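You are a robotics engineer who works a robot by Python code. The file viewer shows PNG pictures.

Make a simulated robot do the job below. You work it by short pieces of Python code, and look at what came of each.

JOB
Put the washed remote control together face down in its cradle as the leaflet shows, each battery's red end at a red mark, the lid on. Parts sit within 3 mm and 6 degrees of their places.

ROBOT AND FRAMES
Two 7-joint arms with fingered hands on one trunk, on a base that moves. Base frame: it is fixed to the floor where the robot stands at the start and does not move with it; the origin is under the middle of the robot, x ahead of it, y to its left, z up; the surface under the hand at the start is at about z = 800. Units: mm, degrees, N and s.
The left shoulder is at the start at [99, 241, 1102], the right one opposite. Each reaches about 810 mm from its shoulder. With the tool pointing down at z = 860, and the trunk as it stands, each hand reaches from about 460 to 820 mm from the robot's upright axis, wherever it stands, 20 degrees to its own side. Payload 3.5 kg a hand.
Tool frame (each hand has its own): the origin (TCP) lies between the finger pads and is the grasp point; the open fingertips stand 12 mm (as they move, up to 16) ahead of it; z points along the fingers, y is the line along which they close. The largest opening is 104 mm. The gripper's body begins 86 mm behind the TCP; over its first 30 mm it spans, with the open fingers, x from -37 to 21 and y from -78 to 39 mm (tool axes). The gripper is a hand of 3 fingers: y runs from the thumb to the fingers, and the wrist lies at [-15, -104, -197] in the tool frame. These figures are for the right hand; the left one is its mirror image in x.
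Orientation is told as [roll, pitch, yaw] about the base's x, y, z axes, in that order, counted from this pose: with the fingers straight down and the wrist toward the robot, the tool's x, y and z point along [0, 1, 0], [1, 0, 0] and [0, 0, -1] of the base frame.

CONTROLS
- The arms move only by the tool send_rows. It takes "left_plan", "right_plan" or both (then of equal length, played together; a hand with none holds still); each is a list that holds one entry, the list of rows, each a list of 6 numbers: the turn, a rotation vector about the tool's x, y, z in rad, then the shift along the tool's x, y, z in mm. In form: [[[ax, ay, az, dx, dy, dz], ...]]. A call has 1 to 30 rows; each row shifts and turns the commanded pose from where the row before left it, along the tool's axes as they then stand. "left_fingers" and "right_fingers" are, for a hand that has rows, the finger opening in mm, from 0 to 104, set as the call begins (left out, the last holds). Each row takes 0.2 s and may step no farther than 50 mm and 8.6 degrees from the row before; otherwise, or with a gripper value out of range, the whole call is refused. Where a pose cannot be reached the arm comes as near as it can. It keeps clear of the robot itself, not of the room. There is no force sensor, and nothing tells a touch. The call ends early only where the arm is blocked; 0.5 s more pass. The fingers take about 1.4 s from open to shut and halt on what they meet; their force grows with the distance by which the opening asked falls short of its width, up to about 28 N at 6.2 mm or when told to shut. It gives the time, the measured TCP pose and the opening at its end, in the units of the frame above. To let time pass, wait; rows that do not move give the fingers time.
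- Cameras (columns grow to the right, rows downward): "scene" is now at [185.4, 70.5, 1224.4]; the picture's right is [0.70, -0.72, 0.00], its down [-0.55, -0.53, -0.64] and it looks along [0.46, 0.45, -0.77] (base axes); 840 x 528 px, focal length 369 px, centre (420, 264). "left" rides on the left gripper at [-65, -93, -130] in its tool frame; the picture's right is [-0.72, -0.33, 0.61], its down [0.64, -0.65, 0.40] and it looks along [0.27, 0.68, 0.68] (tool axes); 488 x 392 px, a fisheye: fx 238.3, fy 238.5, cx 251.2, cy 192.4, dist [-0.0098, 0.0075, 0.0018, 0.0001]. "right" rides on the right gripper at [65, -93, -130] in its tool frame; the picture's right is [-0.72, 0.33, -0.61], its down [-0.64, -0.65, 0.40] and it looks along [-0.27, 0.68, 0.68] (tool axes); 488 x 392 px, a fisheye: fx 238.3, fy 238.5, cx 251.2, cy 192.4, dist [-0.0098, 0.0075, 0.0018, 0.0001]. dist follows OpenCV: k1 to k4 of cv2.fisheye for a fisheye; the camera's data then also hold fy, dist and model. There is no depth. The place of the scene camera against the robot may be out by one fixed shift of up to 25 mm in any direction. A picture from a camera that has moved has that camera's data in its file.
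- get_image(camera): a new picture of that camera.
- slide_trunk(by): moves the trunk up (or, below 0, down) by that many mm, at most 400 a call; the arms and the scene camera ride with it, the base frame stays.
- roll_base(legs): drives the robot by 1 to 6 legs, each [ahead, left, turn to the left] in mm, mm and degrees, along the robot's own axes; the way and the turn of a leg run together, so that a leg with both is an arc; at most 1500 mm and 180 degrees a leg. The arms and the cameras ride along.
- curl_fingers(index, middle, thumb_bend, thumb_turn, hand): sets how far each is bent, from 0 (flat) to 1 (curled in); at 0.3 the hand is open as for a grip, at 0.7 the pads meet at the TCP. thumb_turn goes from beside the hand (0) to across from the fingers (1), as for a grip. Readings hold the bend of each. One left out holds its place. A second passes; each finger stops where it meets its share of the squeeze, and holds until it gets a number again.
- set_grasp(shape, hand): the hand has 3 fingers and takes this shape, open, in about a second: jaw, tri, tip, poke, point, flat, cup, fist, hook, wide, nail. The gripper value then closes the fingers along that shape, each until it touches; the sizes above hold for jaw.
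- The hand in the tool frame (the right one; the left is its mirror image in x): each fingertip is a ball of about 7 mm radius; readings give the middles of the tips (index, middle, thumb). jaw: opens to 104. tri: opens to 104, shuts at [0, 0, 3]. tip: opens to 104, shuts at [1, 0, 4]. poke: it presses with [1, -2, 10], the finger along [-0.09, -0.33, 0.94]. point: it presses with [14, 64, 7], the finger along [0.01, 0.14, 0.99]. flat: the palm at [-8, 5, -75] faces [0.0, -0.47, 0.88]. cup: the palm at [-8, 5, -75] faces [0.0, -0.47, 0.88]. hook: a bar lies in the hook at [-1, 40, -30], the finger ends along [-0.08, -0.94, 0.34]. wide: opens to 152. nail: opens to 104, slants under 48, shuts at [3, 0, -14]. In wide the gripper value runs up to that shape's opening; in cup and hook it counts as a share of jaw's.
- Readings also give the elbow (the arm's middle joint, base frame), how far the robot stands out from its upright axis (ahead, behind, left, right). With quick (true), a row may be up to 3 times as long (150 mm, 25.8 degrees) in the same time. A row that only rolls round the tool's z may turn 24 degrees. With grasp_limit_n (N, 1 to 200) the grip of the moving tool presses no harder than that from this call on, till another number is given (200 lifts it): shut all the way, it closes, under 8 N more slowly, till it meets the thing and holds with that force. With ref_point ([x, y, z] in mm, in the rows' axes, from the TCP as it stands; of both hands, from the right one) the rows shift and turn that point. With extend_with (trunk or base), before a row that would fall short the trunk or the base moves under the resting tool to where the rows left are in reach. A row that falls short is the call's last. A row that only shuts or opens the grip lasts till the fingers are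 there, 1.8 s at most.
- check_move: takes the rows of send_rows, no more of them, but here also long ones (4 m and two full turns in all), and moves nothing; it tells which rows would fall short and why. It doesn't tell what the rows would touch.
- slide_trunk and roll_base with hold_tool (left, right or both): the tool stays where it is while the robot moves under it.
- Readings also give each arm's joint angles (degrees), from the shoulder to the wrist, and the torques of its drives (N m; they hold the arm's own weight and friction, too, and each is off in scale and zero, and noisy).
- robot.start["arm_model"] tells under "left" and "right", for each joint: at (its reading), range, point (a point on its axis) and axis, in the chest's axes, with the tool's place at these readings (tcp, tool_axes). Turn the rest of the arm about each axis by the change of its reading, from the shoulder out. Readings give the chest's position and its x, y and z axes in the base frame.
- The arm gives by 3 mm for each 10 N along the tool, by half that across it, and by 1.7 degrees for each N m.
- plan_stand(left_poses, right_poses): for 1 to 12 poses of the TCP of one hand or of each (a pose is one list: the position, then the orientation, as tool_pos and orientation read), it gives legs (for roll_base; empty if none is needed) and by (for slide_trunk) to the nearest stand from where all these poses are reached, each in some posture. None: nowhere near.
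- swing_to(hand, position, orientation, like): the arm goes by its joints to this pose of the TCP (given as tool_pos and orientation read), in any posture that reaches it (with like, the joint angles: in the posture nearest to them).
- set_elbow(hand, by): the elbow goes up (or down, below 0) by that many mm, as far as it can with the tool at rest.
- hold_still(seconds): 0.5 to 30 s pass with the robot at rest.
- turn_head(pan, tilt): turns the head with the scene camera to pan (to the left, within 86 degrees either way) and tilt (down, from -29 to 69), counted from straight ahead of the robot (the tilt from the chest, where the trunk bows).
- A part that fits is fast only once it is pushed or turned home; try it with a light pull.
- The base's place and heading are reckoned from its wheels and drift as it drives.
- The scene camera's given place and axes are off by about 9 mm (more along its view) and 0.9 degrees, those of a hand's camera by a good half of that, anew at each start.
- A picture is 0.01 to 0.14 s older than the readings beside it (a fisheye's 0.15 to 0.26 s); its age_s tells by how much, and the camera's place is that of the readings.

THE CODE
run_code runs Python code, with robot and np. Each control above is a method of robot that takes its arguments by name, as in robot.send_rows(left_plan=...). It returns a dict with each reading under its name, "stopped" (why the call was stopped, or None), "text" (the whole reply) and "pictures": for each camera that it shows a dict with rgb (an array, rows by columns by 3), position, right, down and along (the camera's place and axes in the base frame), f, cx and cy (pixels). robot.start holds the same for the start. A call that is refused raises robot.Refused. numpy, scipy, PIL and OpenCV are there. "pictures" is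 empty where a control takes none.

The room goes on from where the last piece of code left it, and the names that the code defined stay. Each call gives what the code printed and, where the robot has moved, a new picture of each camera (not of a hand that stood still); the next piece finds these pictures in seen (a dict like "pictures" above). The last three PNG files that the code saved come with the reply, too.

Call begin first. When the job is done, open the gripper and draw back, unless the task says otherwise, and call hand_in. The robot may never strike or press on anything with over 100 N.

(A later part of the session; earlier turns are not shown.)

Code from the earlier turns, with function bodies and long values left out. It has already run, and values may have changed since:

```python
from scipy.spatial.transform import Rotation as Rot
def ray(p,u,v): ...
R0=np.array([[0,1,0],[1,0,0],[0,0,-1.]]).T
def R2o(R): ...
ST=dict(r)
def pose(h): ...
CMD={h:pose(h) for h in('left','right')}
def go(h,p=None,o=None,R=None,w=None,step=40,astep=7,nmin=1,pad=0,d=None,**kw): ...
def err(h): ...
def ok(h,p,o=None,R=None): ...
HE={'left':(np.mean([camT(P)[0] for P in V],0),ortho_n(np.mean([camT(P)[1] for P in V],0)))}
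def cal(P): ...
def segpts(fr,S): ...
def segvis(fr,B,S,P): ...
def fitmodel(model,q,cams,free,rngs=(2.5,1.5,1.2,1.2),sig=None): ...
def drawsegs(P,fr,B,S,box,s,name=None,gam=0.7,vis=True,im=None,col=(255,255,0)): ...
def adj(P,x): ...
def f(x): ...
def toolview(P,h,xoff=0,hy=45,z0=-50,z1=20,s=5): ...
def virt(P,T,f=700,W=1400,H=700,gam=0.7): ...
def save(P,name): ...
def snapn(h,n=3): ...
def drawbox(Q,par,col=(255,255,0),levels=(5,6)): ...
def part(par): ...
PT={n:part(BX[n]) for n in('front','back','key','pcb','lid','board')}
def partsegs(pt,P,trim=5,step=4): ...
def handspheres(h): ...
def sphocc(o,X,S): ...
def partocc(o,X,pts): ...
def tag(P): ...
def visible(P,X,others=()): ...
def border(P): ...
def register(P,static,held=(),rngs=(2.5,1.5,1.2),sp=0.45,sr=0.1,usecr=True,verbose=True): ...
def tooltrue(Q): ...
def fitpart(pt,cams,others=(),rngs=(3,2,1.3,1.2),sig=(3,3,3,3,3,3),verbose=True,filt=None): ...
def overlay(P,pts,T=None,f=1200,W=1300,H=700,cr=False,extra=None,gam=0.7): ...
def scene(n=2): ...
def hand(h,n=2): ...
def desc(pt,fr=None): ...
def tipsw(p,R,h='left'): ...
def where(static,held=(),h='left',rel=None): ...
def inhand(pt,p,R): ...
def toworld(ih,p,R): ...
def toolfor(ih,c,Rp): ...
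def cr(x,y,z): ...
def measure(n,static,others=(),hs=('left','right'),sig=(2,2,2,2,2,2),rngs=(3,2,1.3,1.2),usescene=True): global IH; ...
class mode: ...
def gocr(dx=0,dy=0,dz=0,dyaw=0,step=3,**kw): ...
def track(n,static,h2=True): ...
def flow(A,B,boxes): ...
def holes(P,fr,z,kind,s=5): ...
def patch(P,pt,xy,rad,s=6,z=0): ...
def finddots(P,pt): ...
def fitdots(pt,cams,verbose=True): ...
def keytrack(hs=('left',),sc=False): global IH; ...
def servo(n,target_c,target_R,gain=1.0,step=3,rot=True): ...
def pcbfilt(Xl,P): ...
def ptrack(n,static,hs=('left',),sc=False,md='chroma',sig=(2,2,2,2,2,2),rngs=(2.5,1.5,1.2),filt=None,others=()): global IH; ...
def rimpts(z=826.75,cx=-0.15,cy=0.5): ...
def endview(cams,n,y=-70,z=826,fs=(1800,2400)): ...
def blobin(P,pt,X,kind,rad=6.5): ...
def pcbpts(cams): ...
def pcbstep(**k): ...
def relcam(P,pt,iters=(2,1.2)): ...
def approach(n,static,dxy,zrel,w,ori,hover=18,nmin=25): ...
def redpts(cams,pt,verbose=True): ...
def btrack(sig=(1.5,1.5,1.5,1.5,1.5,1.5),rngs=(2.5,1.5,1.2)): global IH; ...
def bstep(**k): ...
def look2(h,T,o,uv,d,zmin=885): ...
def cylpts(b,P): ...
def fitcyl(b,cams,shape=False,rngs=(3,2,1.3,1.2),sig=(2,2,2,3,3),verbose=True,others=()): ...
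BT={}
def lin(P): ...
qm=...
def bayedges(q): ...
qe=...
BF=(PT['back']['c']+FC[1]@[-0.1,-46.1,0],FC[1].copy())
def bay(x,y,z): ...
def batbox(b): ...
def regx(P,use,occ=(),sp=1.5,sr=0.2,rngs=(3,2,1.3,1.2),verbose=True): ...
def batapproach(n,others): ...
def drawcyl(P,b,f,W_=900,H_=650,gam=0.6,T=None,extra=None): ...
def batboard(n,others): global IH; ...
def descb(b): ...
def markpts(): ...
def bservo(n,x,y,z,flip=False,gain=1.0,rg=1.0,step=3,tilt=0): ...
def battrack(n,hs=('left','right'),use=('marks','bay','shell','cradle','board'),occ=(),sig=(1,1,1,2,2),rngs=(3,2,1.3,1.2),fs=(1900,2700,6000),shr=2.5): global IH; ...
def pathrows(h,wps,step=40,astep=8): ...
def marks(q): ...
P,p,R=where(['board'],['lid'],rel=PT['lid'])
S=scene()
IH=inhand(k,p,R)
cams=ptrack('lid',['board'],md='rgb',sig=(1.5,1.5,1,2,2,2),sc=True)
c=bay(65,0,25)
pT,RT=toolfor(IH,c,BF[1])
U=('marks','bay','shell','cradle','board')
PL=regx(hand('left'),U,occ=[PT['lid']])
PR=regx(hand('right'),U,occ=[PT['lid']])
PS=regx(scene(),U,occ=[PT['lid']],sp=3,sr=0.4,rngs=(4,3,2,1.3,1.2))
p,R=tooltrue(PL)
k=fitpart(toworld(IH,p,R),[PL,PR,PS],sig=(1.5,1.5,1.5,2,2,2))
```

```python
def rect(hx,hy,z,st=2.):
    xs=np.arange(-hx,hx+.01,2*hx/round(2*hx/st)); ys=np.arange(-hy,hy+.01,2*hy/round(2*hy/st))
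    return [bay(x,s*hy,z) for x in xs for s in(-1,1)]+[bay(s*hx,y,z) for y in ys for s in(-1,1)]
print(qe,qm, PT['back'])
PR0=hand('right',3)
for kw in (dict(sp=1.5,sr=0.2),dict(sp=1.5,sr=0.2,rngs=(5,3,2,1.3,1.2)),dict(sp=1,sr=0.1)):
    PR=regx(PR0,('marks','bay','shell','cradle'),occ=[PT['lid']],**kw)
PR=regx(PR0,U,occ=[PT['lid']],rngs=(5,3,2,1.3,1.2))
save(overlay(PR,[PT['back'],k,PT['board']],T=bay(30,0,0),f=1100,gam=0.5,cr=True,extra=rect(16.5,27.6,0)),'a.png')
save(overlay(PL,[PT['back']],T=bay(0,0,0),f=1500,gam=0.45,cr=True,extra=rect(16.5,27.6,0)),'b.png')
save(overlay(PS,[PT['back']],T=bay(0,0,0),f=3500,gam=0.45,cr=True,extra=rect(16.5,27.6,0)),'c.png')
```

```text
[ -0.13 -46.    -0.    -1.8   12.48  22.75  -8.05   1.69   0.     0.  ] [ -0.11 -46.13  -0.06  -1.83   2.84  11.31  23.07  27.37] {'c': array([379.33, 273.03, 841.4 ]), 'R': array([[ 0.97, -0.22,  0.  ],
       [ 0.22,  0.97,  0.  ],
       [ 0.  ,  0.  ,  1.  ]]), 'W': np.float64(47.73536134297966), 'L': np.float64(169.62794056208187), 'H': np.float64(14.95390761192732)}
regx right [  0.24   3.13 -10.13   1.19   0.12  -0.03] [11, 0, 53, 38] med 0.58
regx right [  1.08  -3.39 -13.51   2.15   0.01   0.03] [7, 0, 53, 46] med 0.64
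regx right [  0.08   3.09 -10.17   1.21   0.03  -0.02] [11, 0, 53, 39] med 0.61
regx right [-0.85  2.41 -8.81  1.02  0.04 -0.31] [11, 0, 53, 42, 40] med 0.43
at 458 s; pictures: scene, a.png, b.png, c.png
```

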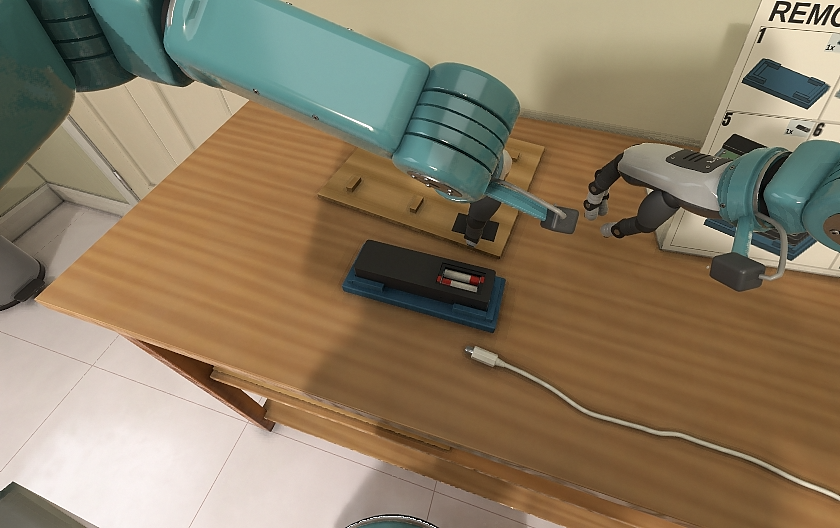

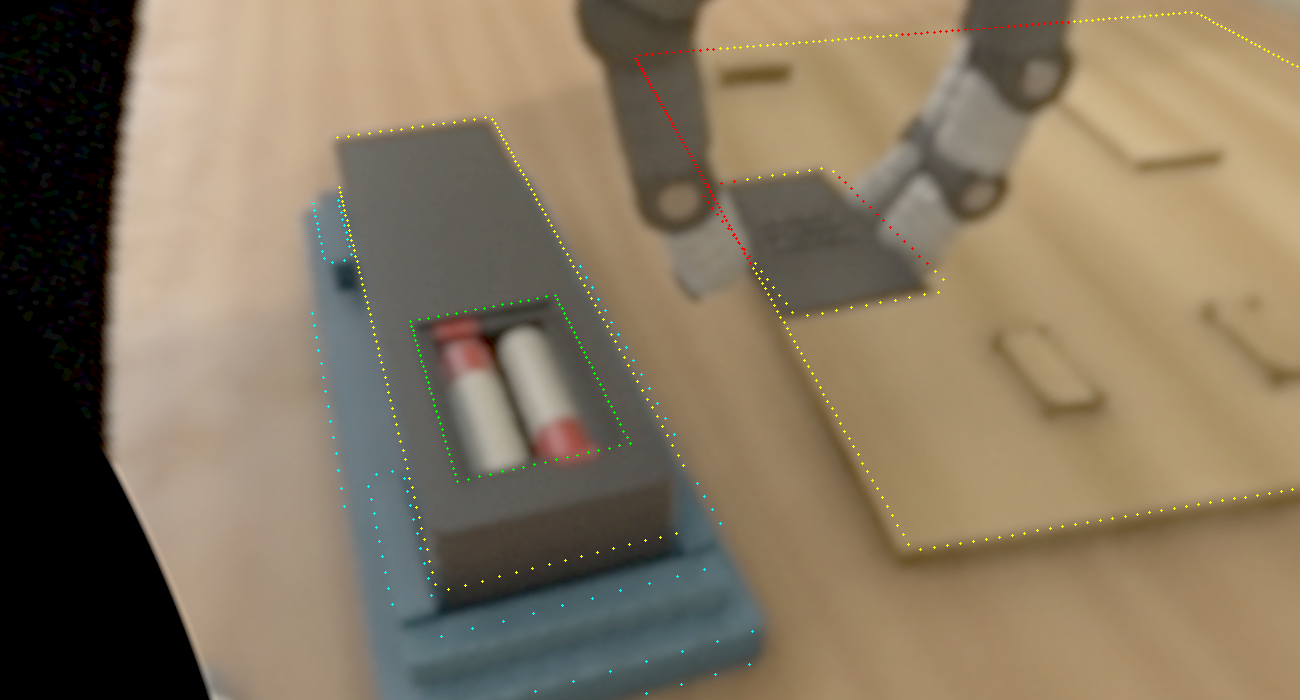

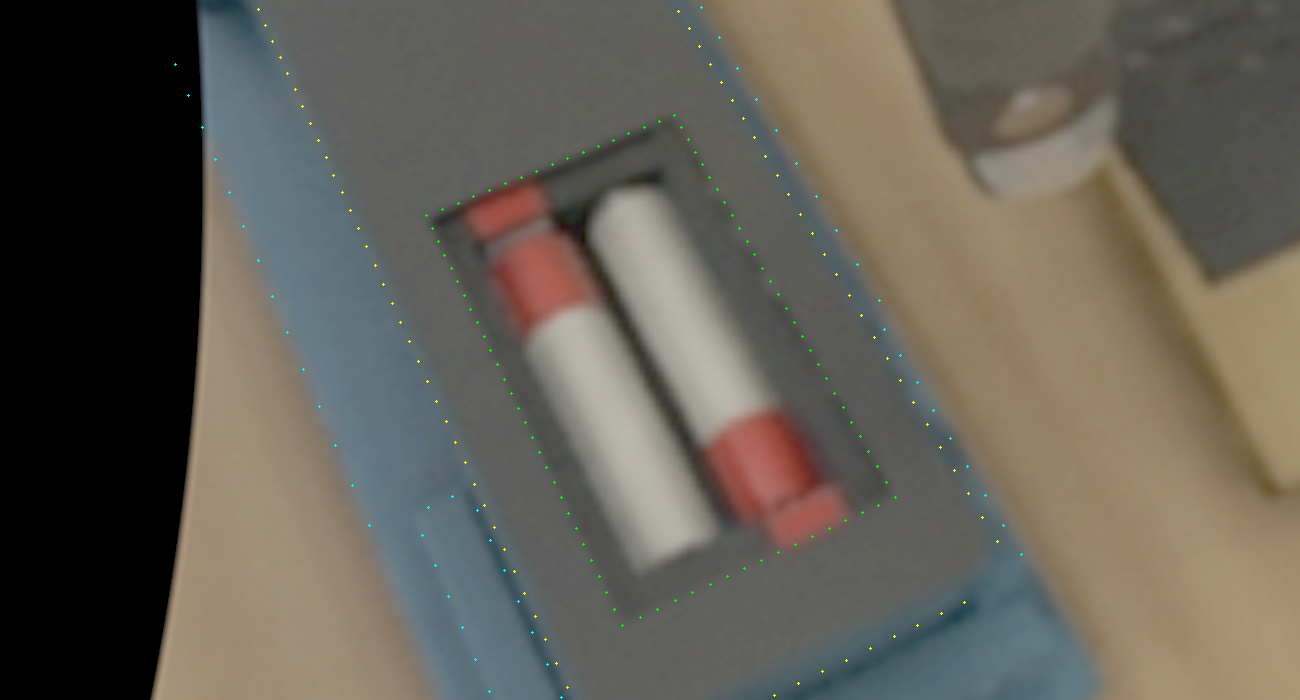

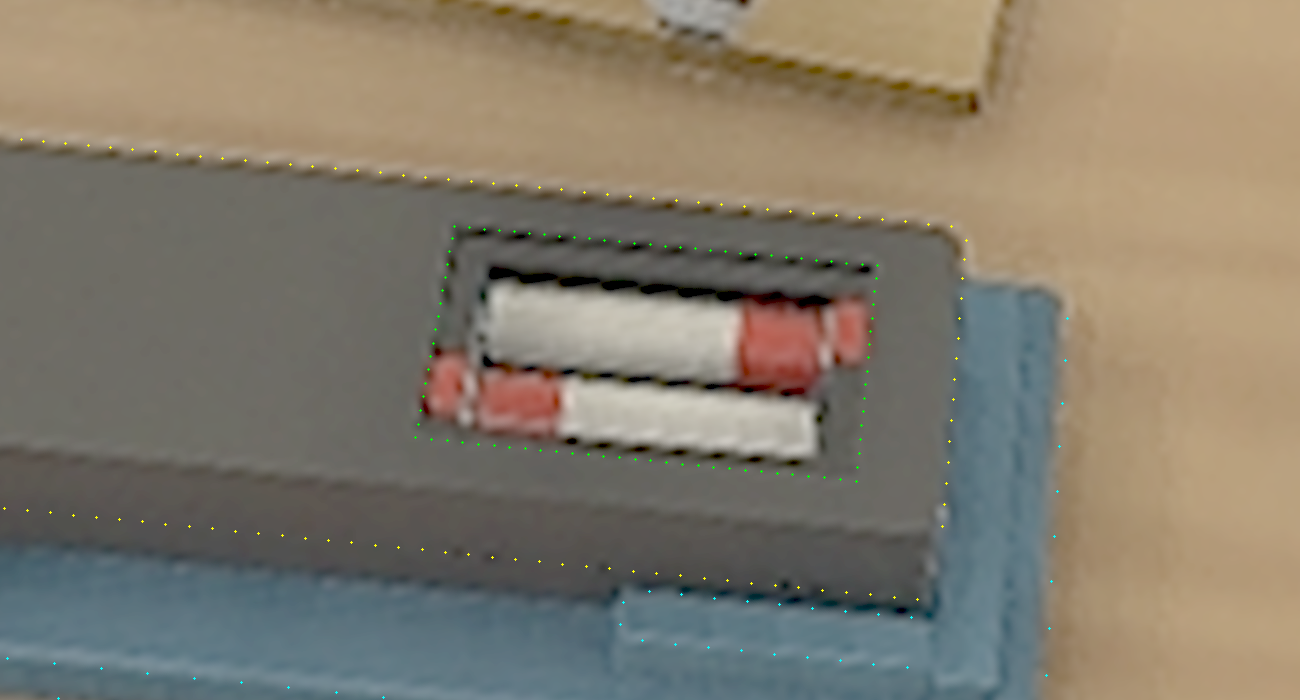

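```python
tb=lambda X:(np.array(X)-BF[0])@BF[1]
for P_ in (PL,PR,PS): print(tb(P_['position']))
p,R=tooltrue(PL)
k1=fitpart(toworld(IH,p,R),[PL,PS],sig=(1.5,1.5,1.5,2,2,2)); print(desc(k1,BF))
k2=fitpart(toworld(IH,p,R),[PL],sig=(1.5,1.5,1.5,2,2,2)); print(desc(k2,BF))
k3=fitpart(toworld(IH,p,R),[PL,PS,PR],sig=(1.5,1.5,1.5,2,2,2),rngs=(4,3,2,1.3,1.2)); print(desc(k3,BF))
print(np.round((tipsw(p,R,'left')-k1['c'])@k1['R'],2))
print(HE)
print(pose('right'),CMD['right'])
```

```text
[-31.38 -65.39 155.75]
[ -31.57 -179.98  135.14]
[-248.41  -28.85  367.9 ]
fit [-0.1   0.32 -0.21 -0.27  0.34 -0.98] n [22, 36] med 0.07
(array([65.87, -0.71, 22.83]), array([ 0.1 ,  0.55, -1.16]))
fit [-0.26  0.3  -0.1  -0.38  0.18 -0.58] n [22] med 0.05
(array([65.72, -0.73, 22.94]), array([-0.01,  0.39, -0.76]))
fit [ 0.16  0.38 -0.56 -0.42 -0.02 -1.04] n [22, 36, 21] med 0.05
(array([66.14, -0.65, 22.48]), array([-0.05,  0.19, -1.23]))
[[ 19.65  -9.35   0.61]
 [ 20.9    8.33   1.48]
 [-22.54  -2.62   1.17]]
{'left': (array([ -64.55,  -92.73, -131.48]), array([[-0.72,  0.64,  0.27],
       [-0.33, -0.66,  0.68],
       [ 0.61,  0.4 ,  0.69]])), 'right': (array([  65.14,  -92.07, -123.69]), array([[-0.72, -0.64, -0.26],
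       [ 0.33, -0.65,  0.68],
       [-0.61,  0.4 ,  0.68]]))}
(array([520.2, 109.9, 890.7]), array([[-0.84,  0.53,  0.14],
       [ 0.54,  0.81,  0.22],
       [ 0.  ,  0.26, -0.97]])) (array([520., 110., 890.]), array([[-0.84,  0.53,  0.14],
       [ 0.54,  0.81,  0.22],
       [ 0.  ,  0.26, -0.97]]))
at 458 s; pictures: none, as the robot has not moved
```

```python
for uv in ((641,165),(660,250)):
    o_,d_=ray(PS,*uv); print(o_+d_*(800-o_[2])/d_[2])
IH=inhand(k1,p,R); PT['lid']=k1; print(IH['c'],Rot.from_matrix(R0@IH['R']).as_euler('xyz',degrees=True))
OFF=p-CMD['left'][0]; dRo=R@CMD['left'][1].T
Rgoal=BF[1]@Rot.from_euler('xyz',[0,-0.0,0],degrees=True).as_matrix()
servo('lid',bay(0,0,22),Rgoal,step=12)
assert ok('right',[540,125,888],[0,-15,57])
go('right',[540,125,888],[0,-15,57],step=12,pad=2)
def look(sig=(1,1,1,1,1,1)):
    global PL,PR,PS,p,R
    L0,R0_,S0=hand('left',3),hand('right',3),scene()
    est=toworld(IH,CMD['left'][0]+OFF,dRo@CMD['left'][1])
    PL=regx(L0,U,occ=[est]); PR=regx(R0_,U,occ=[est],sp=3,sr=0.4,rngs=(5,3,2,1.3,1.2)); PS=regx(S0,U,occ=[est],sp=3,sr=0.4,rngs=(4,3,2,1.3,1.2))
    p,R=tooltrue(PL); k=toworld(IH,p,R); print('off',p-CMD['left'][0],'lid',desc(k,BF),'w',ST['left_width'],tb(PR['position']))
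    return k
def views(k):
    ex=rect(16.5,27.6,0)
    save(overlay(PL,[k],T=bay(0,0,8),f=1500,gam=0.45,H=600,extra=ex),'a.png'); save(overlay(PR,[k],T=bay(0,0,8),f=2200,gam=0.45,H=600,extra=ex),'b.png'); save(overlay(PS,[k],T=bay(0,0,8),f=4500,gam=0.45,H=600,extra=ex),'c.png')
k=look(); views(k)
```

```text
[775.9   77.55 800.  ]
[599.55  17.27 800.  ]
[ 2.65 -1.15  4.2 ] [-0.08  2.11  0.59]
regx left [-0.05 -0.22 -1.59  0.36  0.13 -0.34] [4, 6, 19, 41, 35] med 0.16
regx right [-1.35  1.36 -2.07  0.01 -0.08 -0.42] [4, 4, 55, 31, 47] med 0.26
regx scene [-2.11  1.17 -5.63 -0.2  -0.53 -0.06] [11, 52, 50] med 0.27
off [ 0.75  0.41 -1.59] lid (array([-0.15,  1.31, 22.4 ]), array([ 0.2 , -0.01, -0.24])) w 27.6 [  -9.84 -169.85  140.22]
at 462 s; pictures: scene, right, left, a.png, b.png, c.png
```

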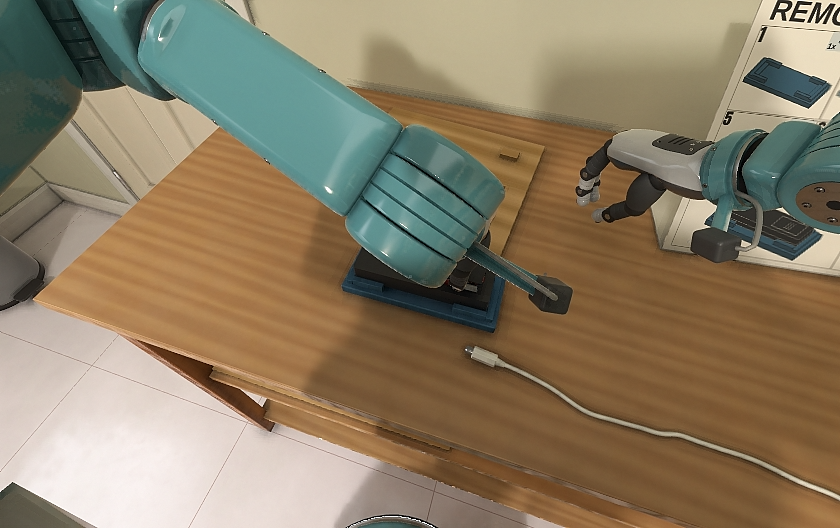

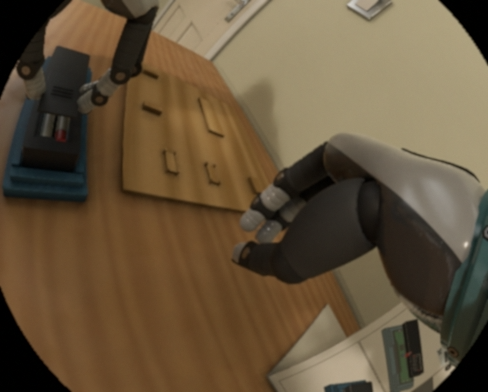

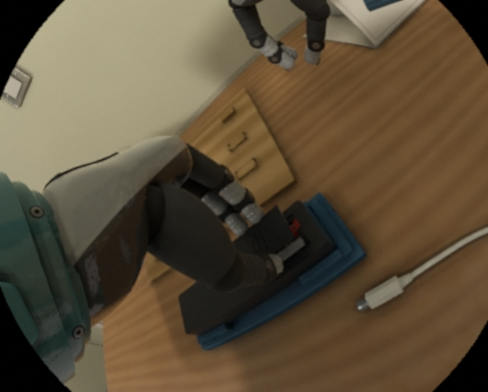

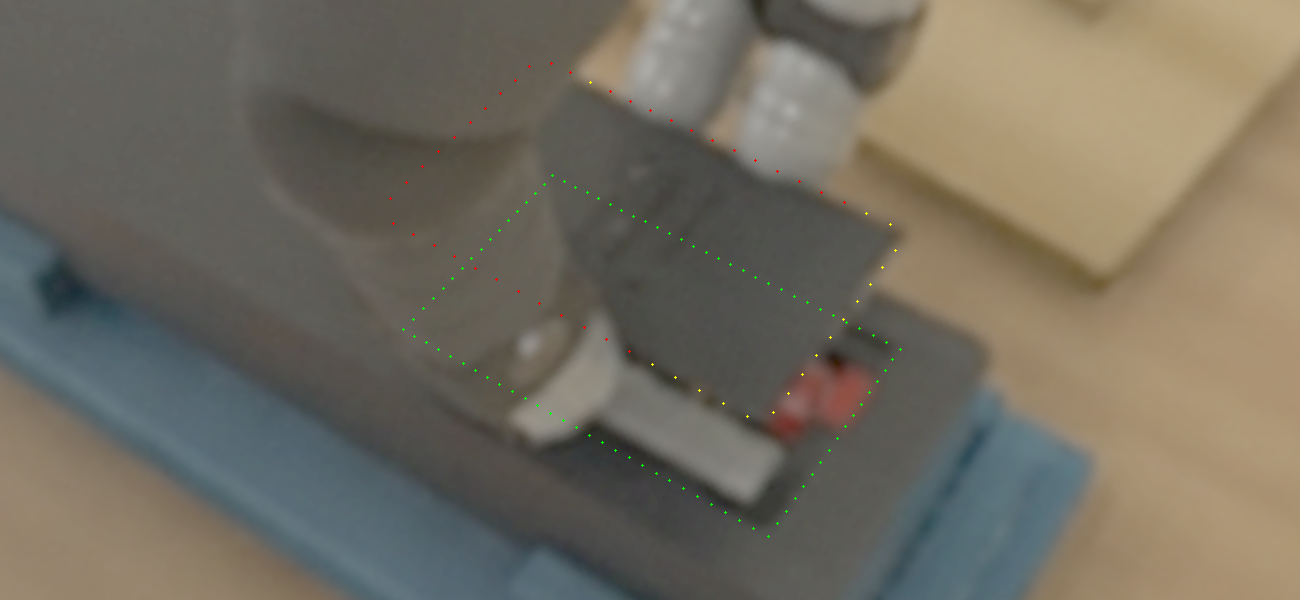

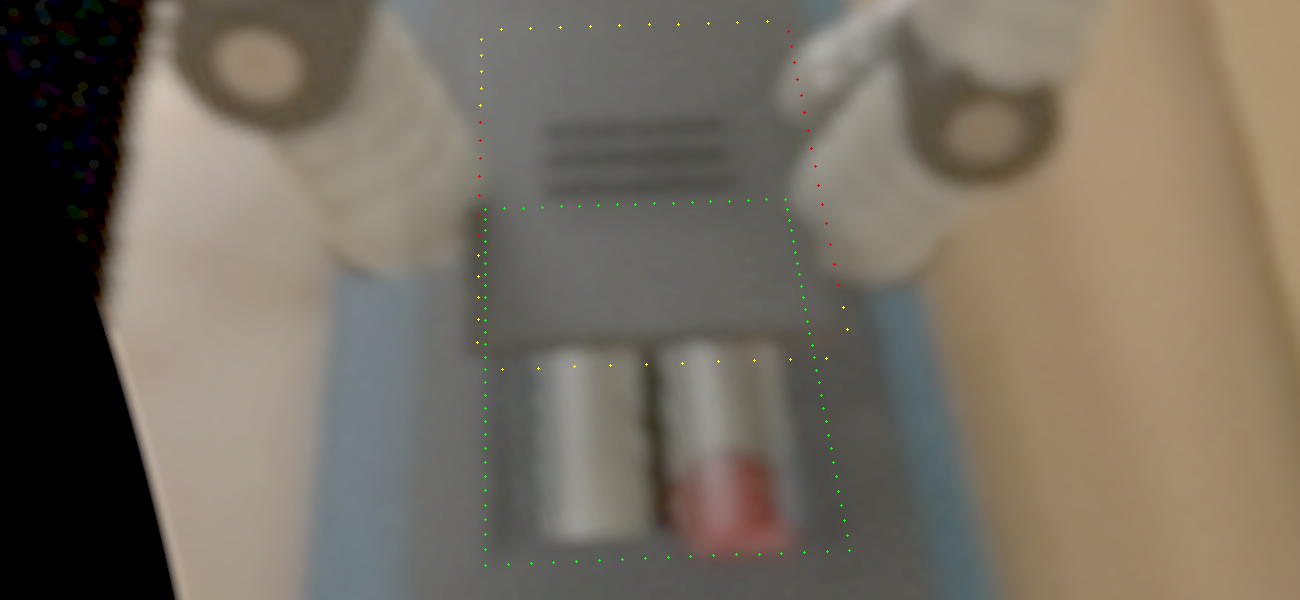

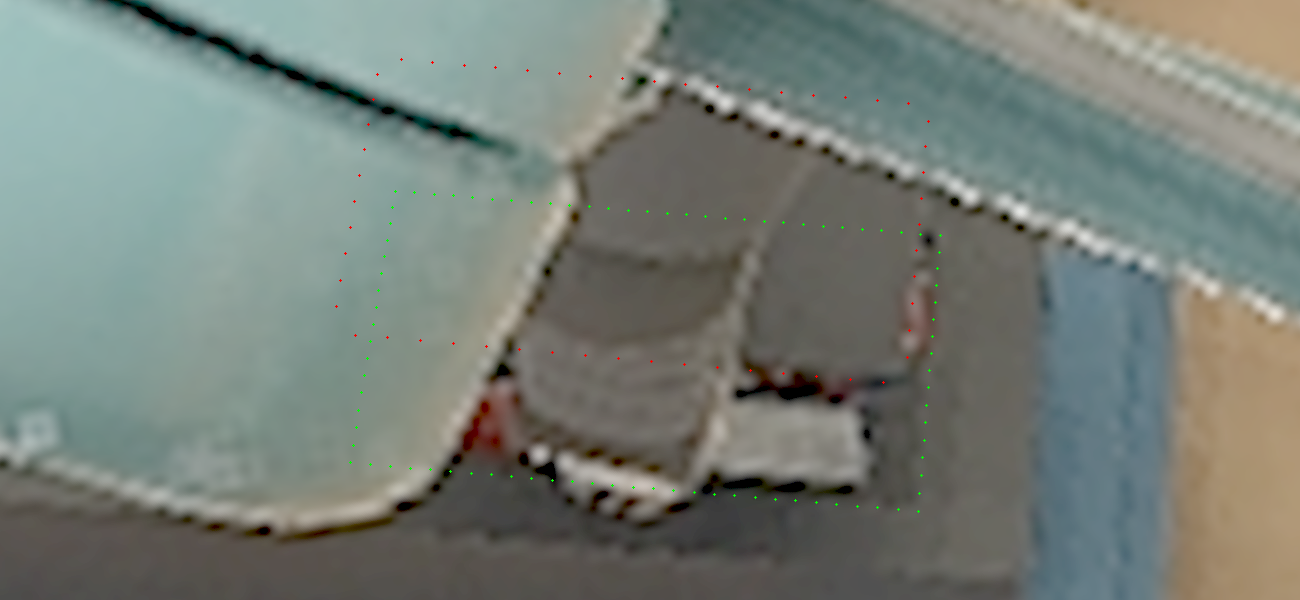

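```python
print({n:(tb(b['c']),) for n,b in BT.items()})
kk=fitpart(k,[PL,PR],sig=(1.5,1.5,1.5,.5,.5,.5),rngs=(3,2,1.3,1.2)); print(desc(kk,BF))
gocr(0.6,-1.3,-9,0.2,step=3,pad=1)
k=look(); views(k)
kk=fitpart(k,[PL,PR],sig=(1.5,1.5,1.5,.5,.5,.5),rngs=(3,2,1.3,1.2)); print(desc(kk,BF))
```

```text
{'b1': (array([-6.08, -0.3 , -8.59]),), 'b2': (array([ 7.43, -0.11, -7.9 ]),)}
fit [-1.45 -0.5   1.78 -0.13  0.04  0.5 ] n [13, 14] med 0.16
(array([-1.6 ,  0.8 , 24.18]), array([0.07, 0.03, 0.26]))
regx left [-1.89 -0.08 -1.45  0.27 -0.44 -0.38] [2, 4, 19, 33, 39] med 0.19
regx right [-1.49  1.31 -1.18 -0.12 -0.11 -0.45] [2, 0, 55, 28, 47] med 0.26
regx scene [-1.51 -0.83 -4.29 -0.04 -0.39  0.01] [7, 48, 47] med 0.18
off [ 0.09  0.28 -1.23] lid (array([-0.19,  0.01, 13.73]), array([-0.03, -0.57,  0.12])) w 27.6 [  -9.99 -169.84  141.1 ]
fit [-0.96 -0.68  1.02 -0.32 -0.29 -0.18] n [20, 12] med 0.31
(array([-1.16, -0.67, 14.74]), array([-0.35, -0.87, -0.06]))
at 464 s; pictures: scene, left, a.png, b.png, c.png
```

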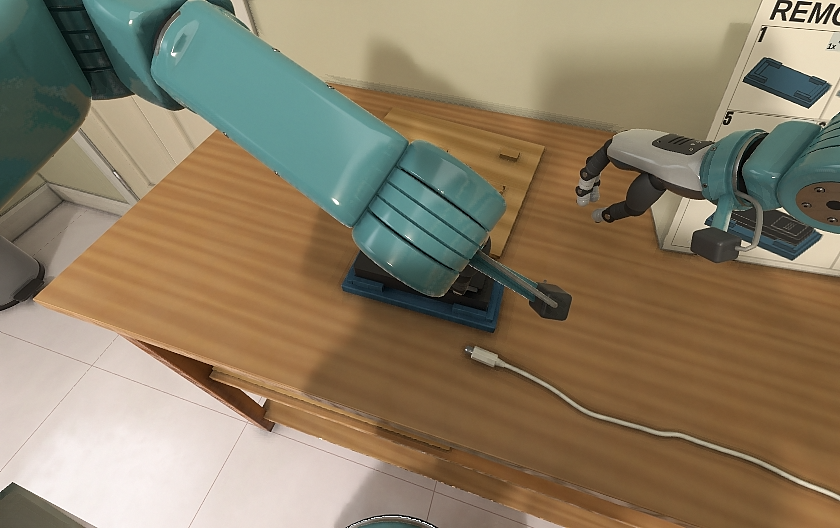

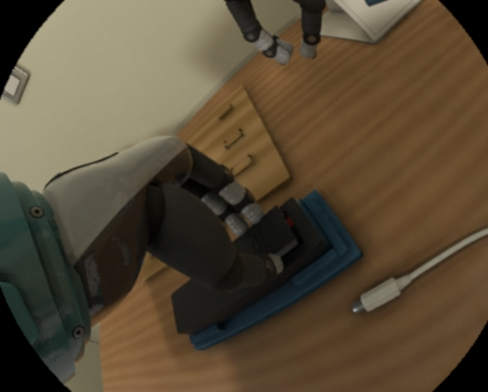

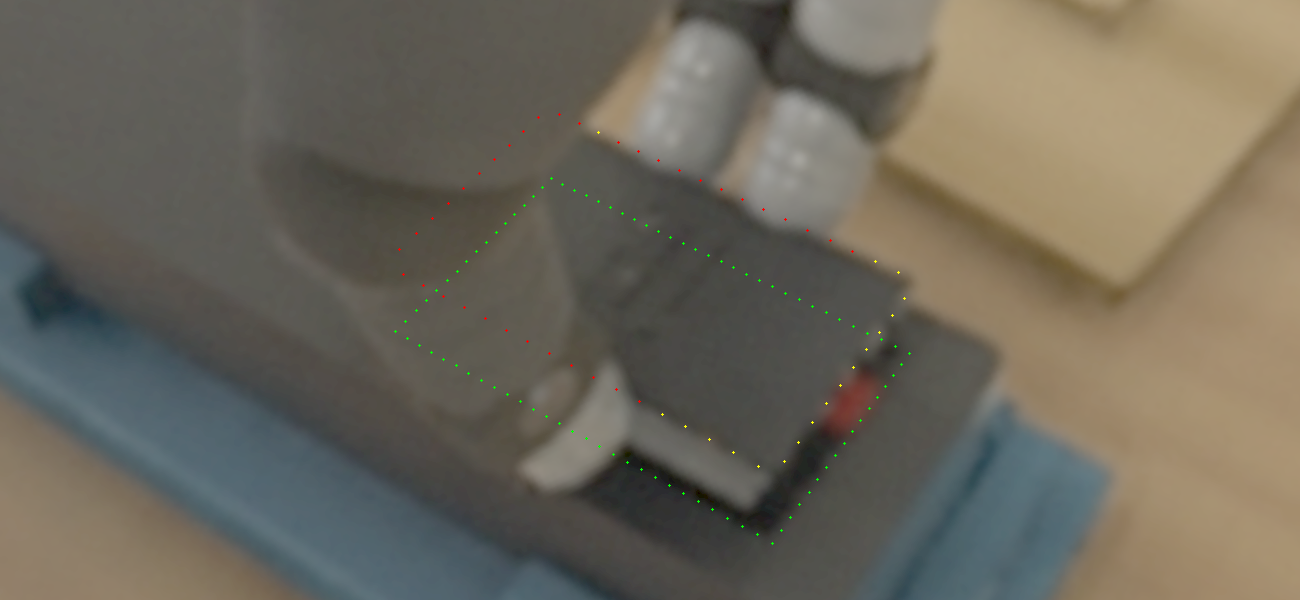

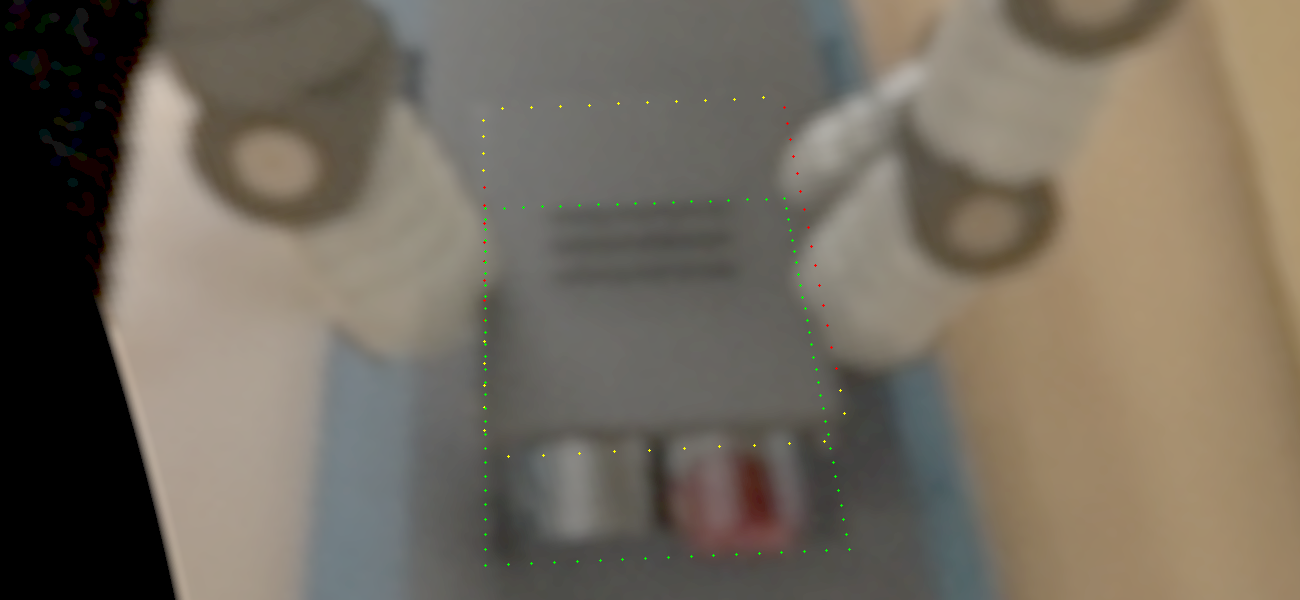

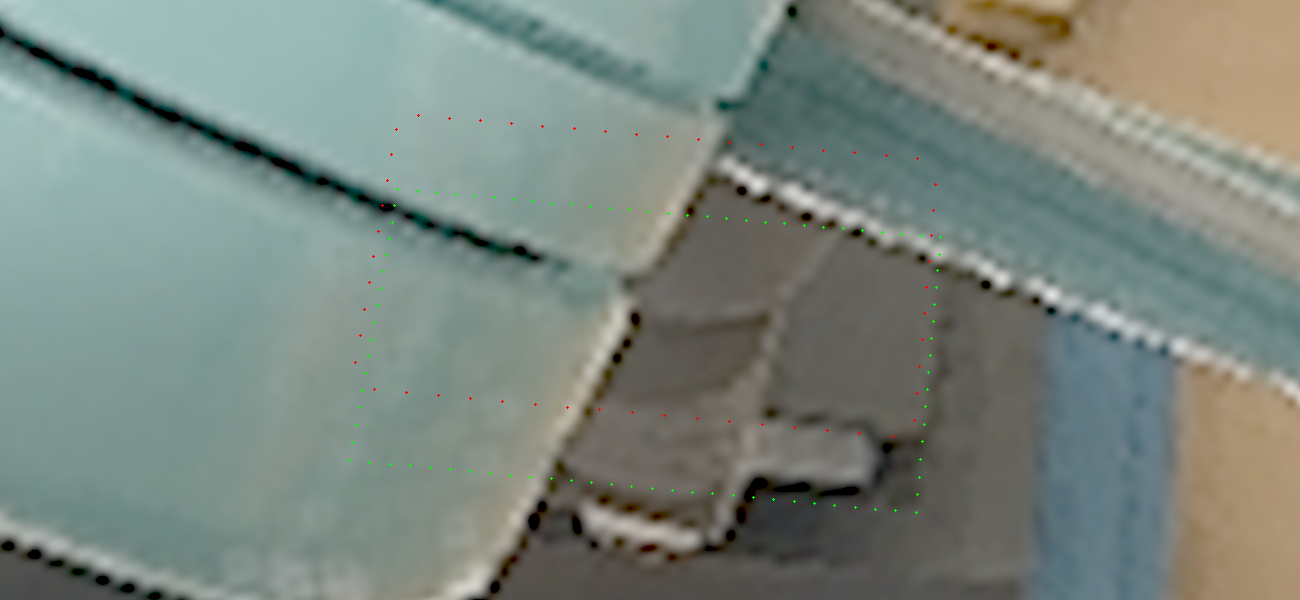

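```python
gocr(0.8,0.4,-5.2,0.0,step=2,pad=1)
k=look(); views(k)
kk=fitpart(k,[PL,PR],sig=(1.5,1.5,1.5,.5,.5,.5),rngs=(3,2,1.3,1.2)); print(desc(kk,BF))
print(np.round(tb(tipsw(p,R,'left')),1), err('left'))
```

```text
regx left [-1.23  0.65 -1.06  0.04 -0.5  -0.31] [4, 18, 36, 37] med 0.26
regx right [-1.87  1.33 -1.04 -0.14 -0.16 -0.5 ] [1, 56, 27, 46] med 0.25
regx scene [-1.42 -1.14 -3.85 -0.04 -0.35  0.03] [6, 46, 48] med 0.18
off [ 0.36  0.14 -0.13] lid (array([0.83, 0.19, 9.62]), array([-0.31, -0.54,  0.16])) w 27.6 [ -10.36 -169.77  141.25]
fit [-2.29 -0.96  2.71 -0.17 -0.03 -0.1 ] n [20, 15] med 0.23
(array([-1.48, -0.76, 12.32]), array([-0.48, -0.57,  0.06]))
[[ 20.5  -9.1  10.5]
 [ 21.7   8.6  11.3]
 [-21.7  -2.5  10.6]] (array([-0.5,  0.1,  1.1]), array([0.19, 0.38, 0.01]))
at 466 s; pictures: scene, left, a.png, b.png, c.png
```

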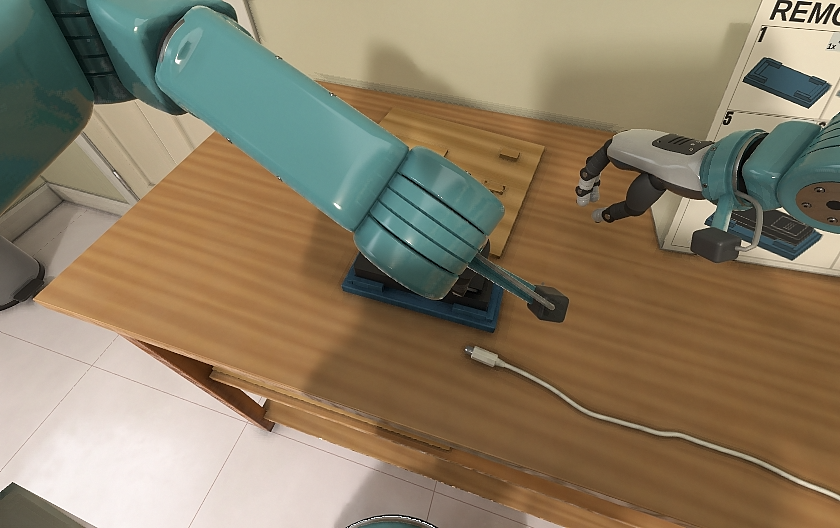

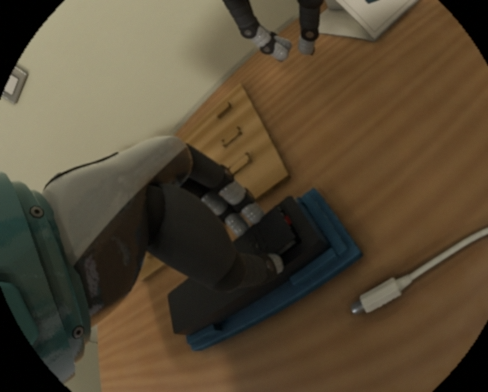

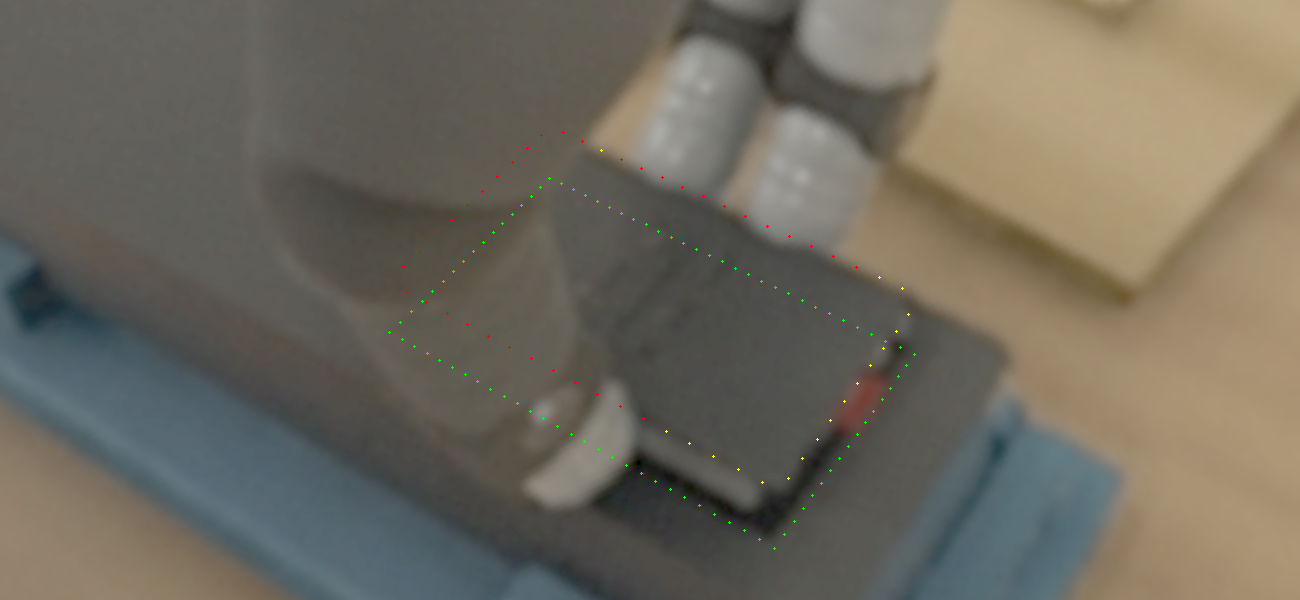

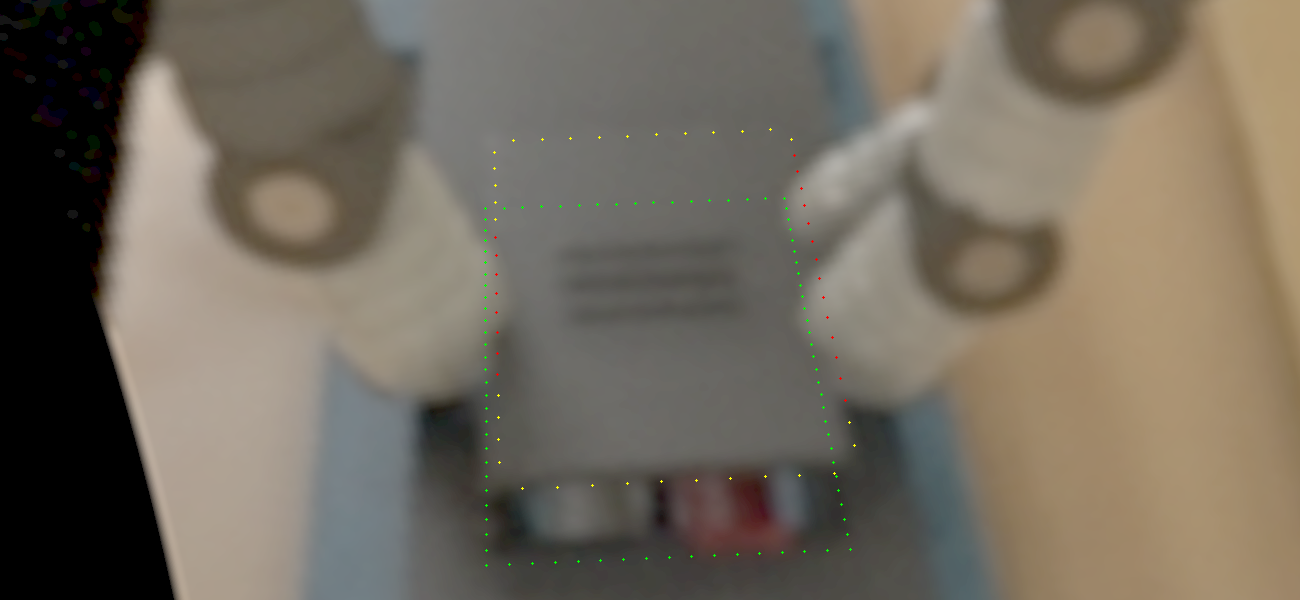

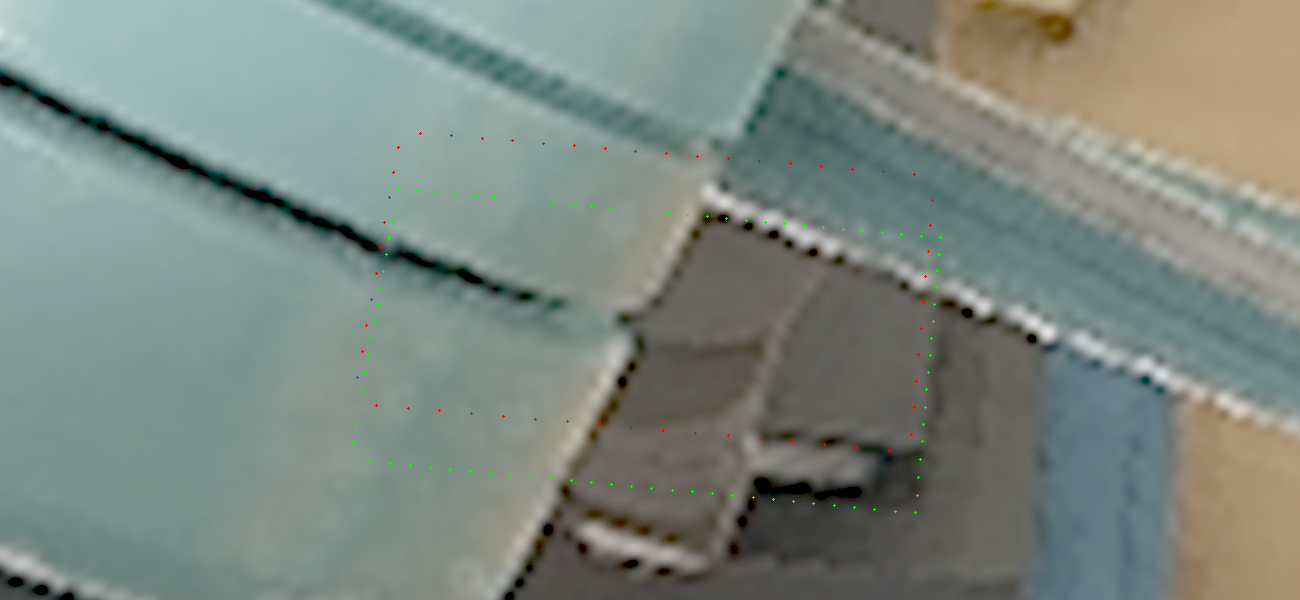

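```python
gocr(-0.1,0.3,-2.6,0.0,step=1.5,pad=1)
k=look(); views(k)
kk=fitpart(k,[PL,PR],sig=(.7,.7,.7,.5,.5,.5),rngs=(2,1.3,1.2)); print(desc(kk,BF))
print(np.round(tb(tipsw(p,R,'left')),1), err('left'))
```

```text
regx left [ 0.2   0.12 -0.91  0.24  0.04 -0.21] [3, 21, 40, 36] med 0.21
regx right [-1.64  1.39 -0.66 -0.19 -0.11 -0.46] [0, 57, 26, 45] med 0.23
regx scene [-0.84 -1.37 -3.46 -0.   -0.29  0.03] [5, 43, 49] med 0.12
off [0.71 0.39 1.09] lid (array([1.08, 0.68, 8.27]), array([-0.03, -0.01,  0.26])) w 27.7 [ -10.37 -169.72  141.69]
fit [-1.75 -1.3   2.23  0.07 -0.2   0.49] n [18, 9] med 0.21
(array([-0.66, -0.62, 10.51]), array([ 0.05, -0.21,  0.75]))
[[ 22.2  -7.9   9.3]
 [ 21.9   9.1   9.7]
 [-21.3  -2.1   8.5]] (array([-0.7,  0.3,  3.4]), array([0.09, 0.36, 0.11]))
at 468 s; pictures: scene, a.png, b.png, c.png
```

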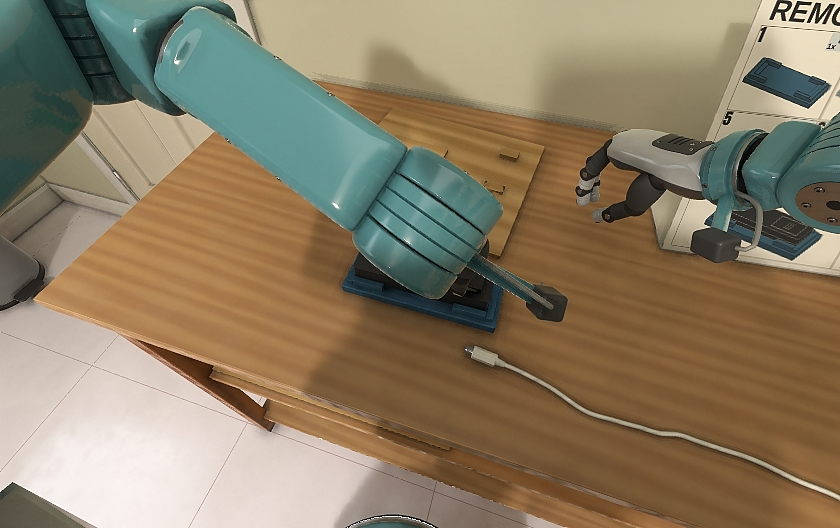

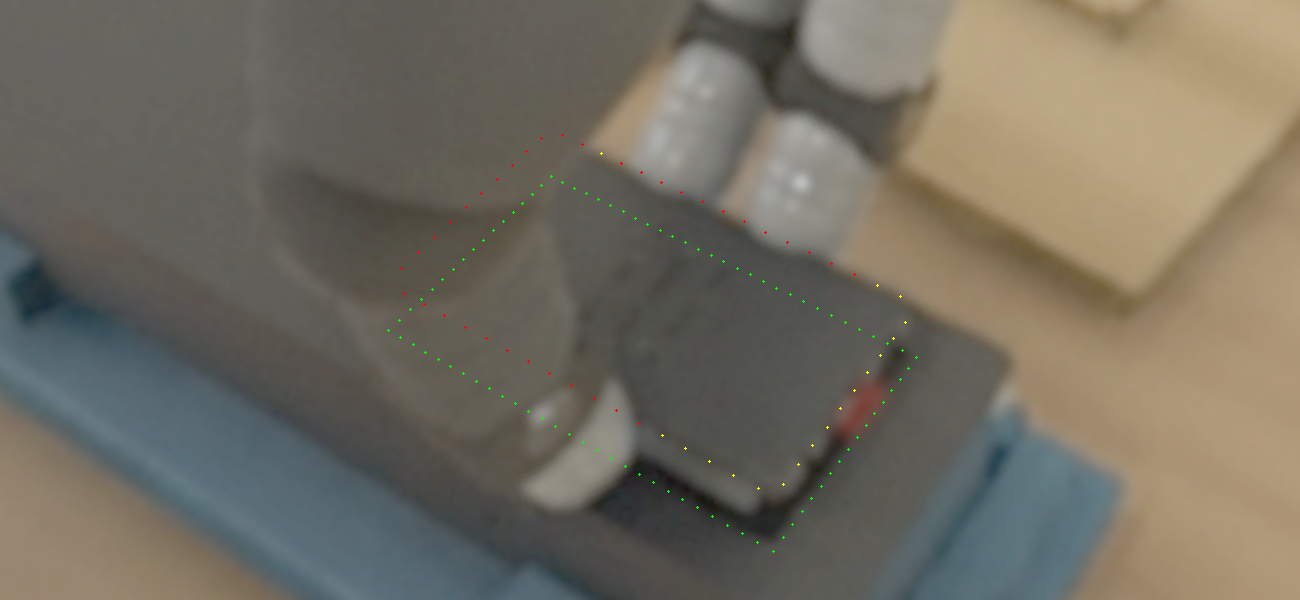

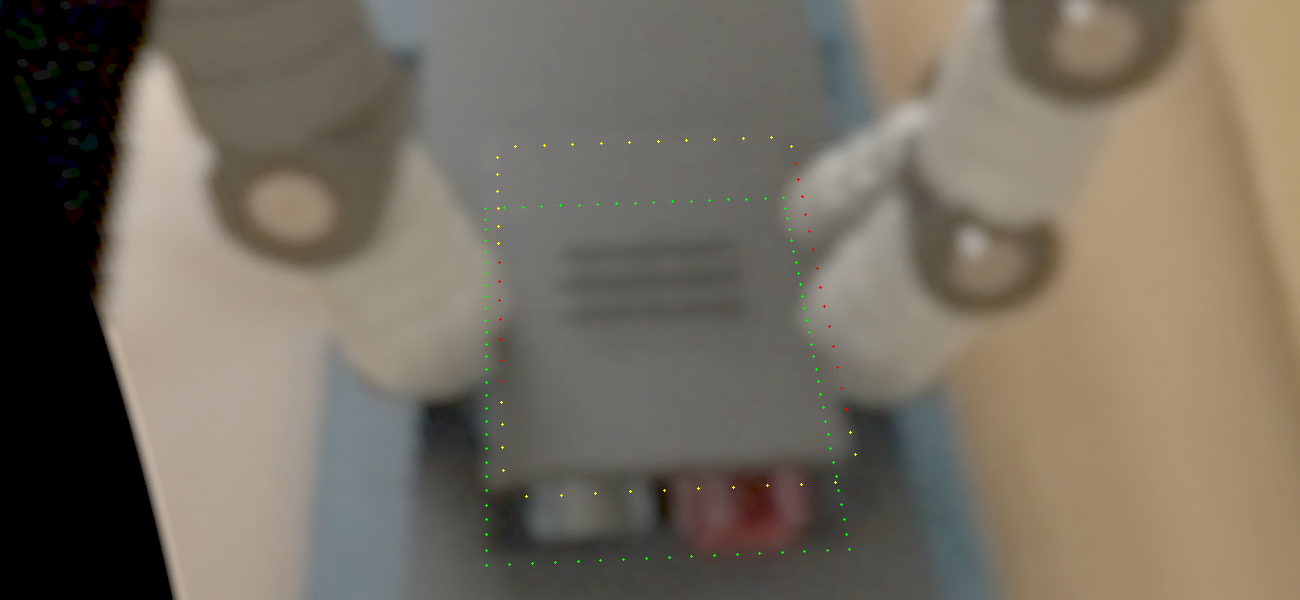

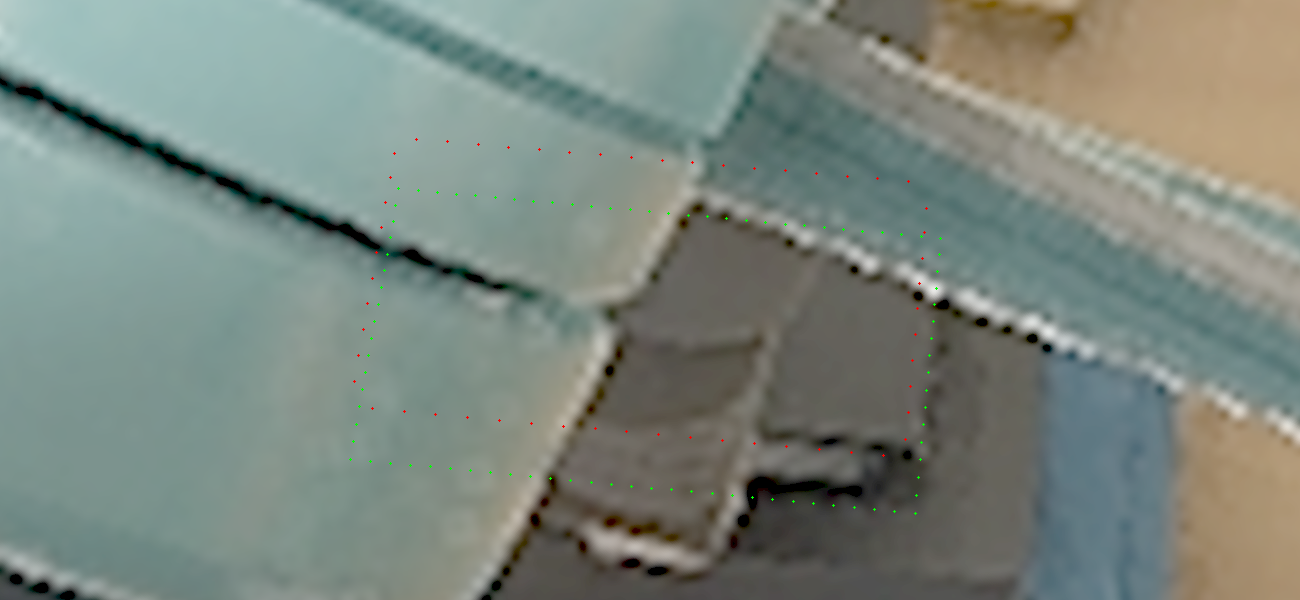

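```python
gocr(0,0,3.6,0.0,step=1.5,pad=1)
k=look(); views(k)
kk=fitpart(k,[PL,PR],sig=(.7,.7,.7,.5,.5,.5),rngs=(2,1.3,1.2)); print(desc(kk,BF))
print(np.round(tb(tipsw(p,R,'left')),1), err('left'))
```

```text
regx left [-1.44  0.52 -1.38  0.03 -0.5  -0.37] [4, 18, 38, 38] med 0.24
regx right [-1.56  1.34 -0.67 -0.21 -0.13 -0.45] [0, 57, 27, 46] med 0.26
regx scene [-1.31 -1.35 -3.57 -0.   -0.32  0.02] [5, 47, 48] med 0.15
off [ 0.29  0.25 -1.35] lid (array([0.69, 0.62, 9.4 ]), array([-0.25, -0.58,  0.15])) w 27.6 [ -10.04 -169.8   141.68]
fit [-1.12 -1.16  1.15 -0.07 -0.63  0.13] n [23, 7] med 0.18
(array([-0.44, -0.54, 10.54]), array([-0.33, -1.21,  0.28]))
[[ 21.7  -8.   10.7]
 [ 21.6   9.   11.1]
 [-21.8  -1.6   9.9]] (array([-0.6,  0.2,  0.1]), array([0.31, 0.31, 0.12]))
at 470 s; pictures: scene, a.png, b.png, c.png
```

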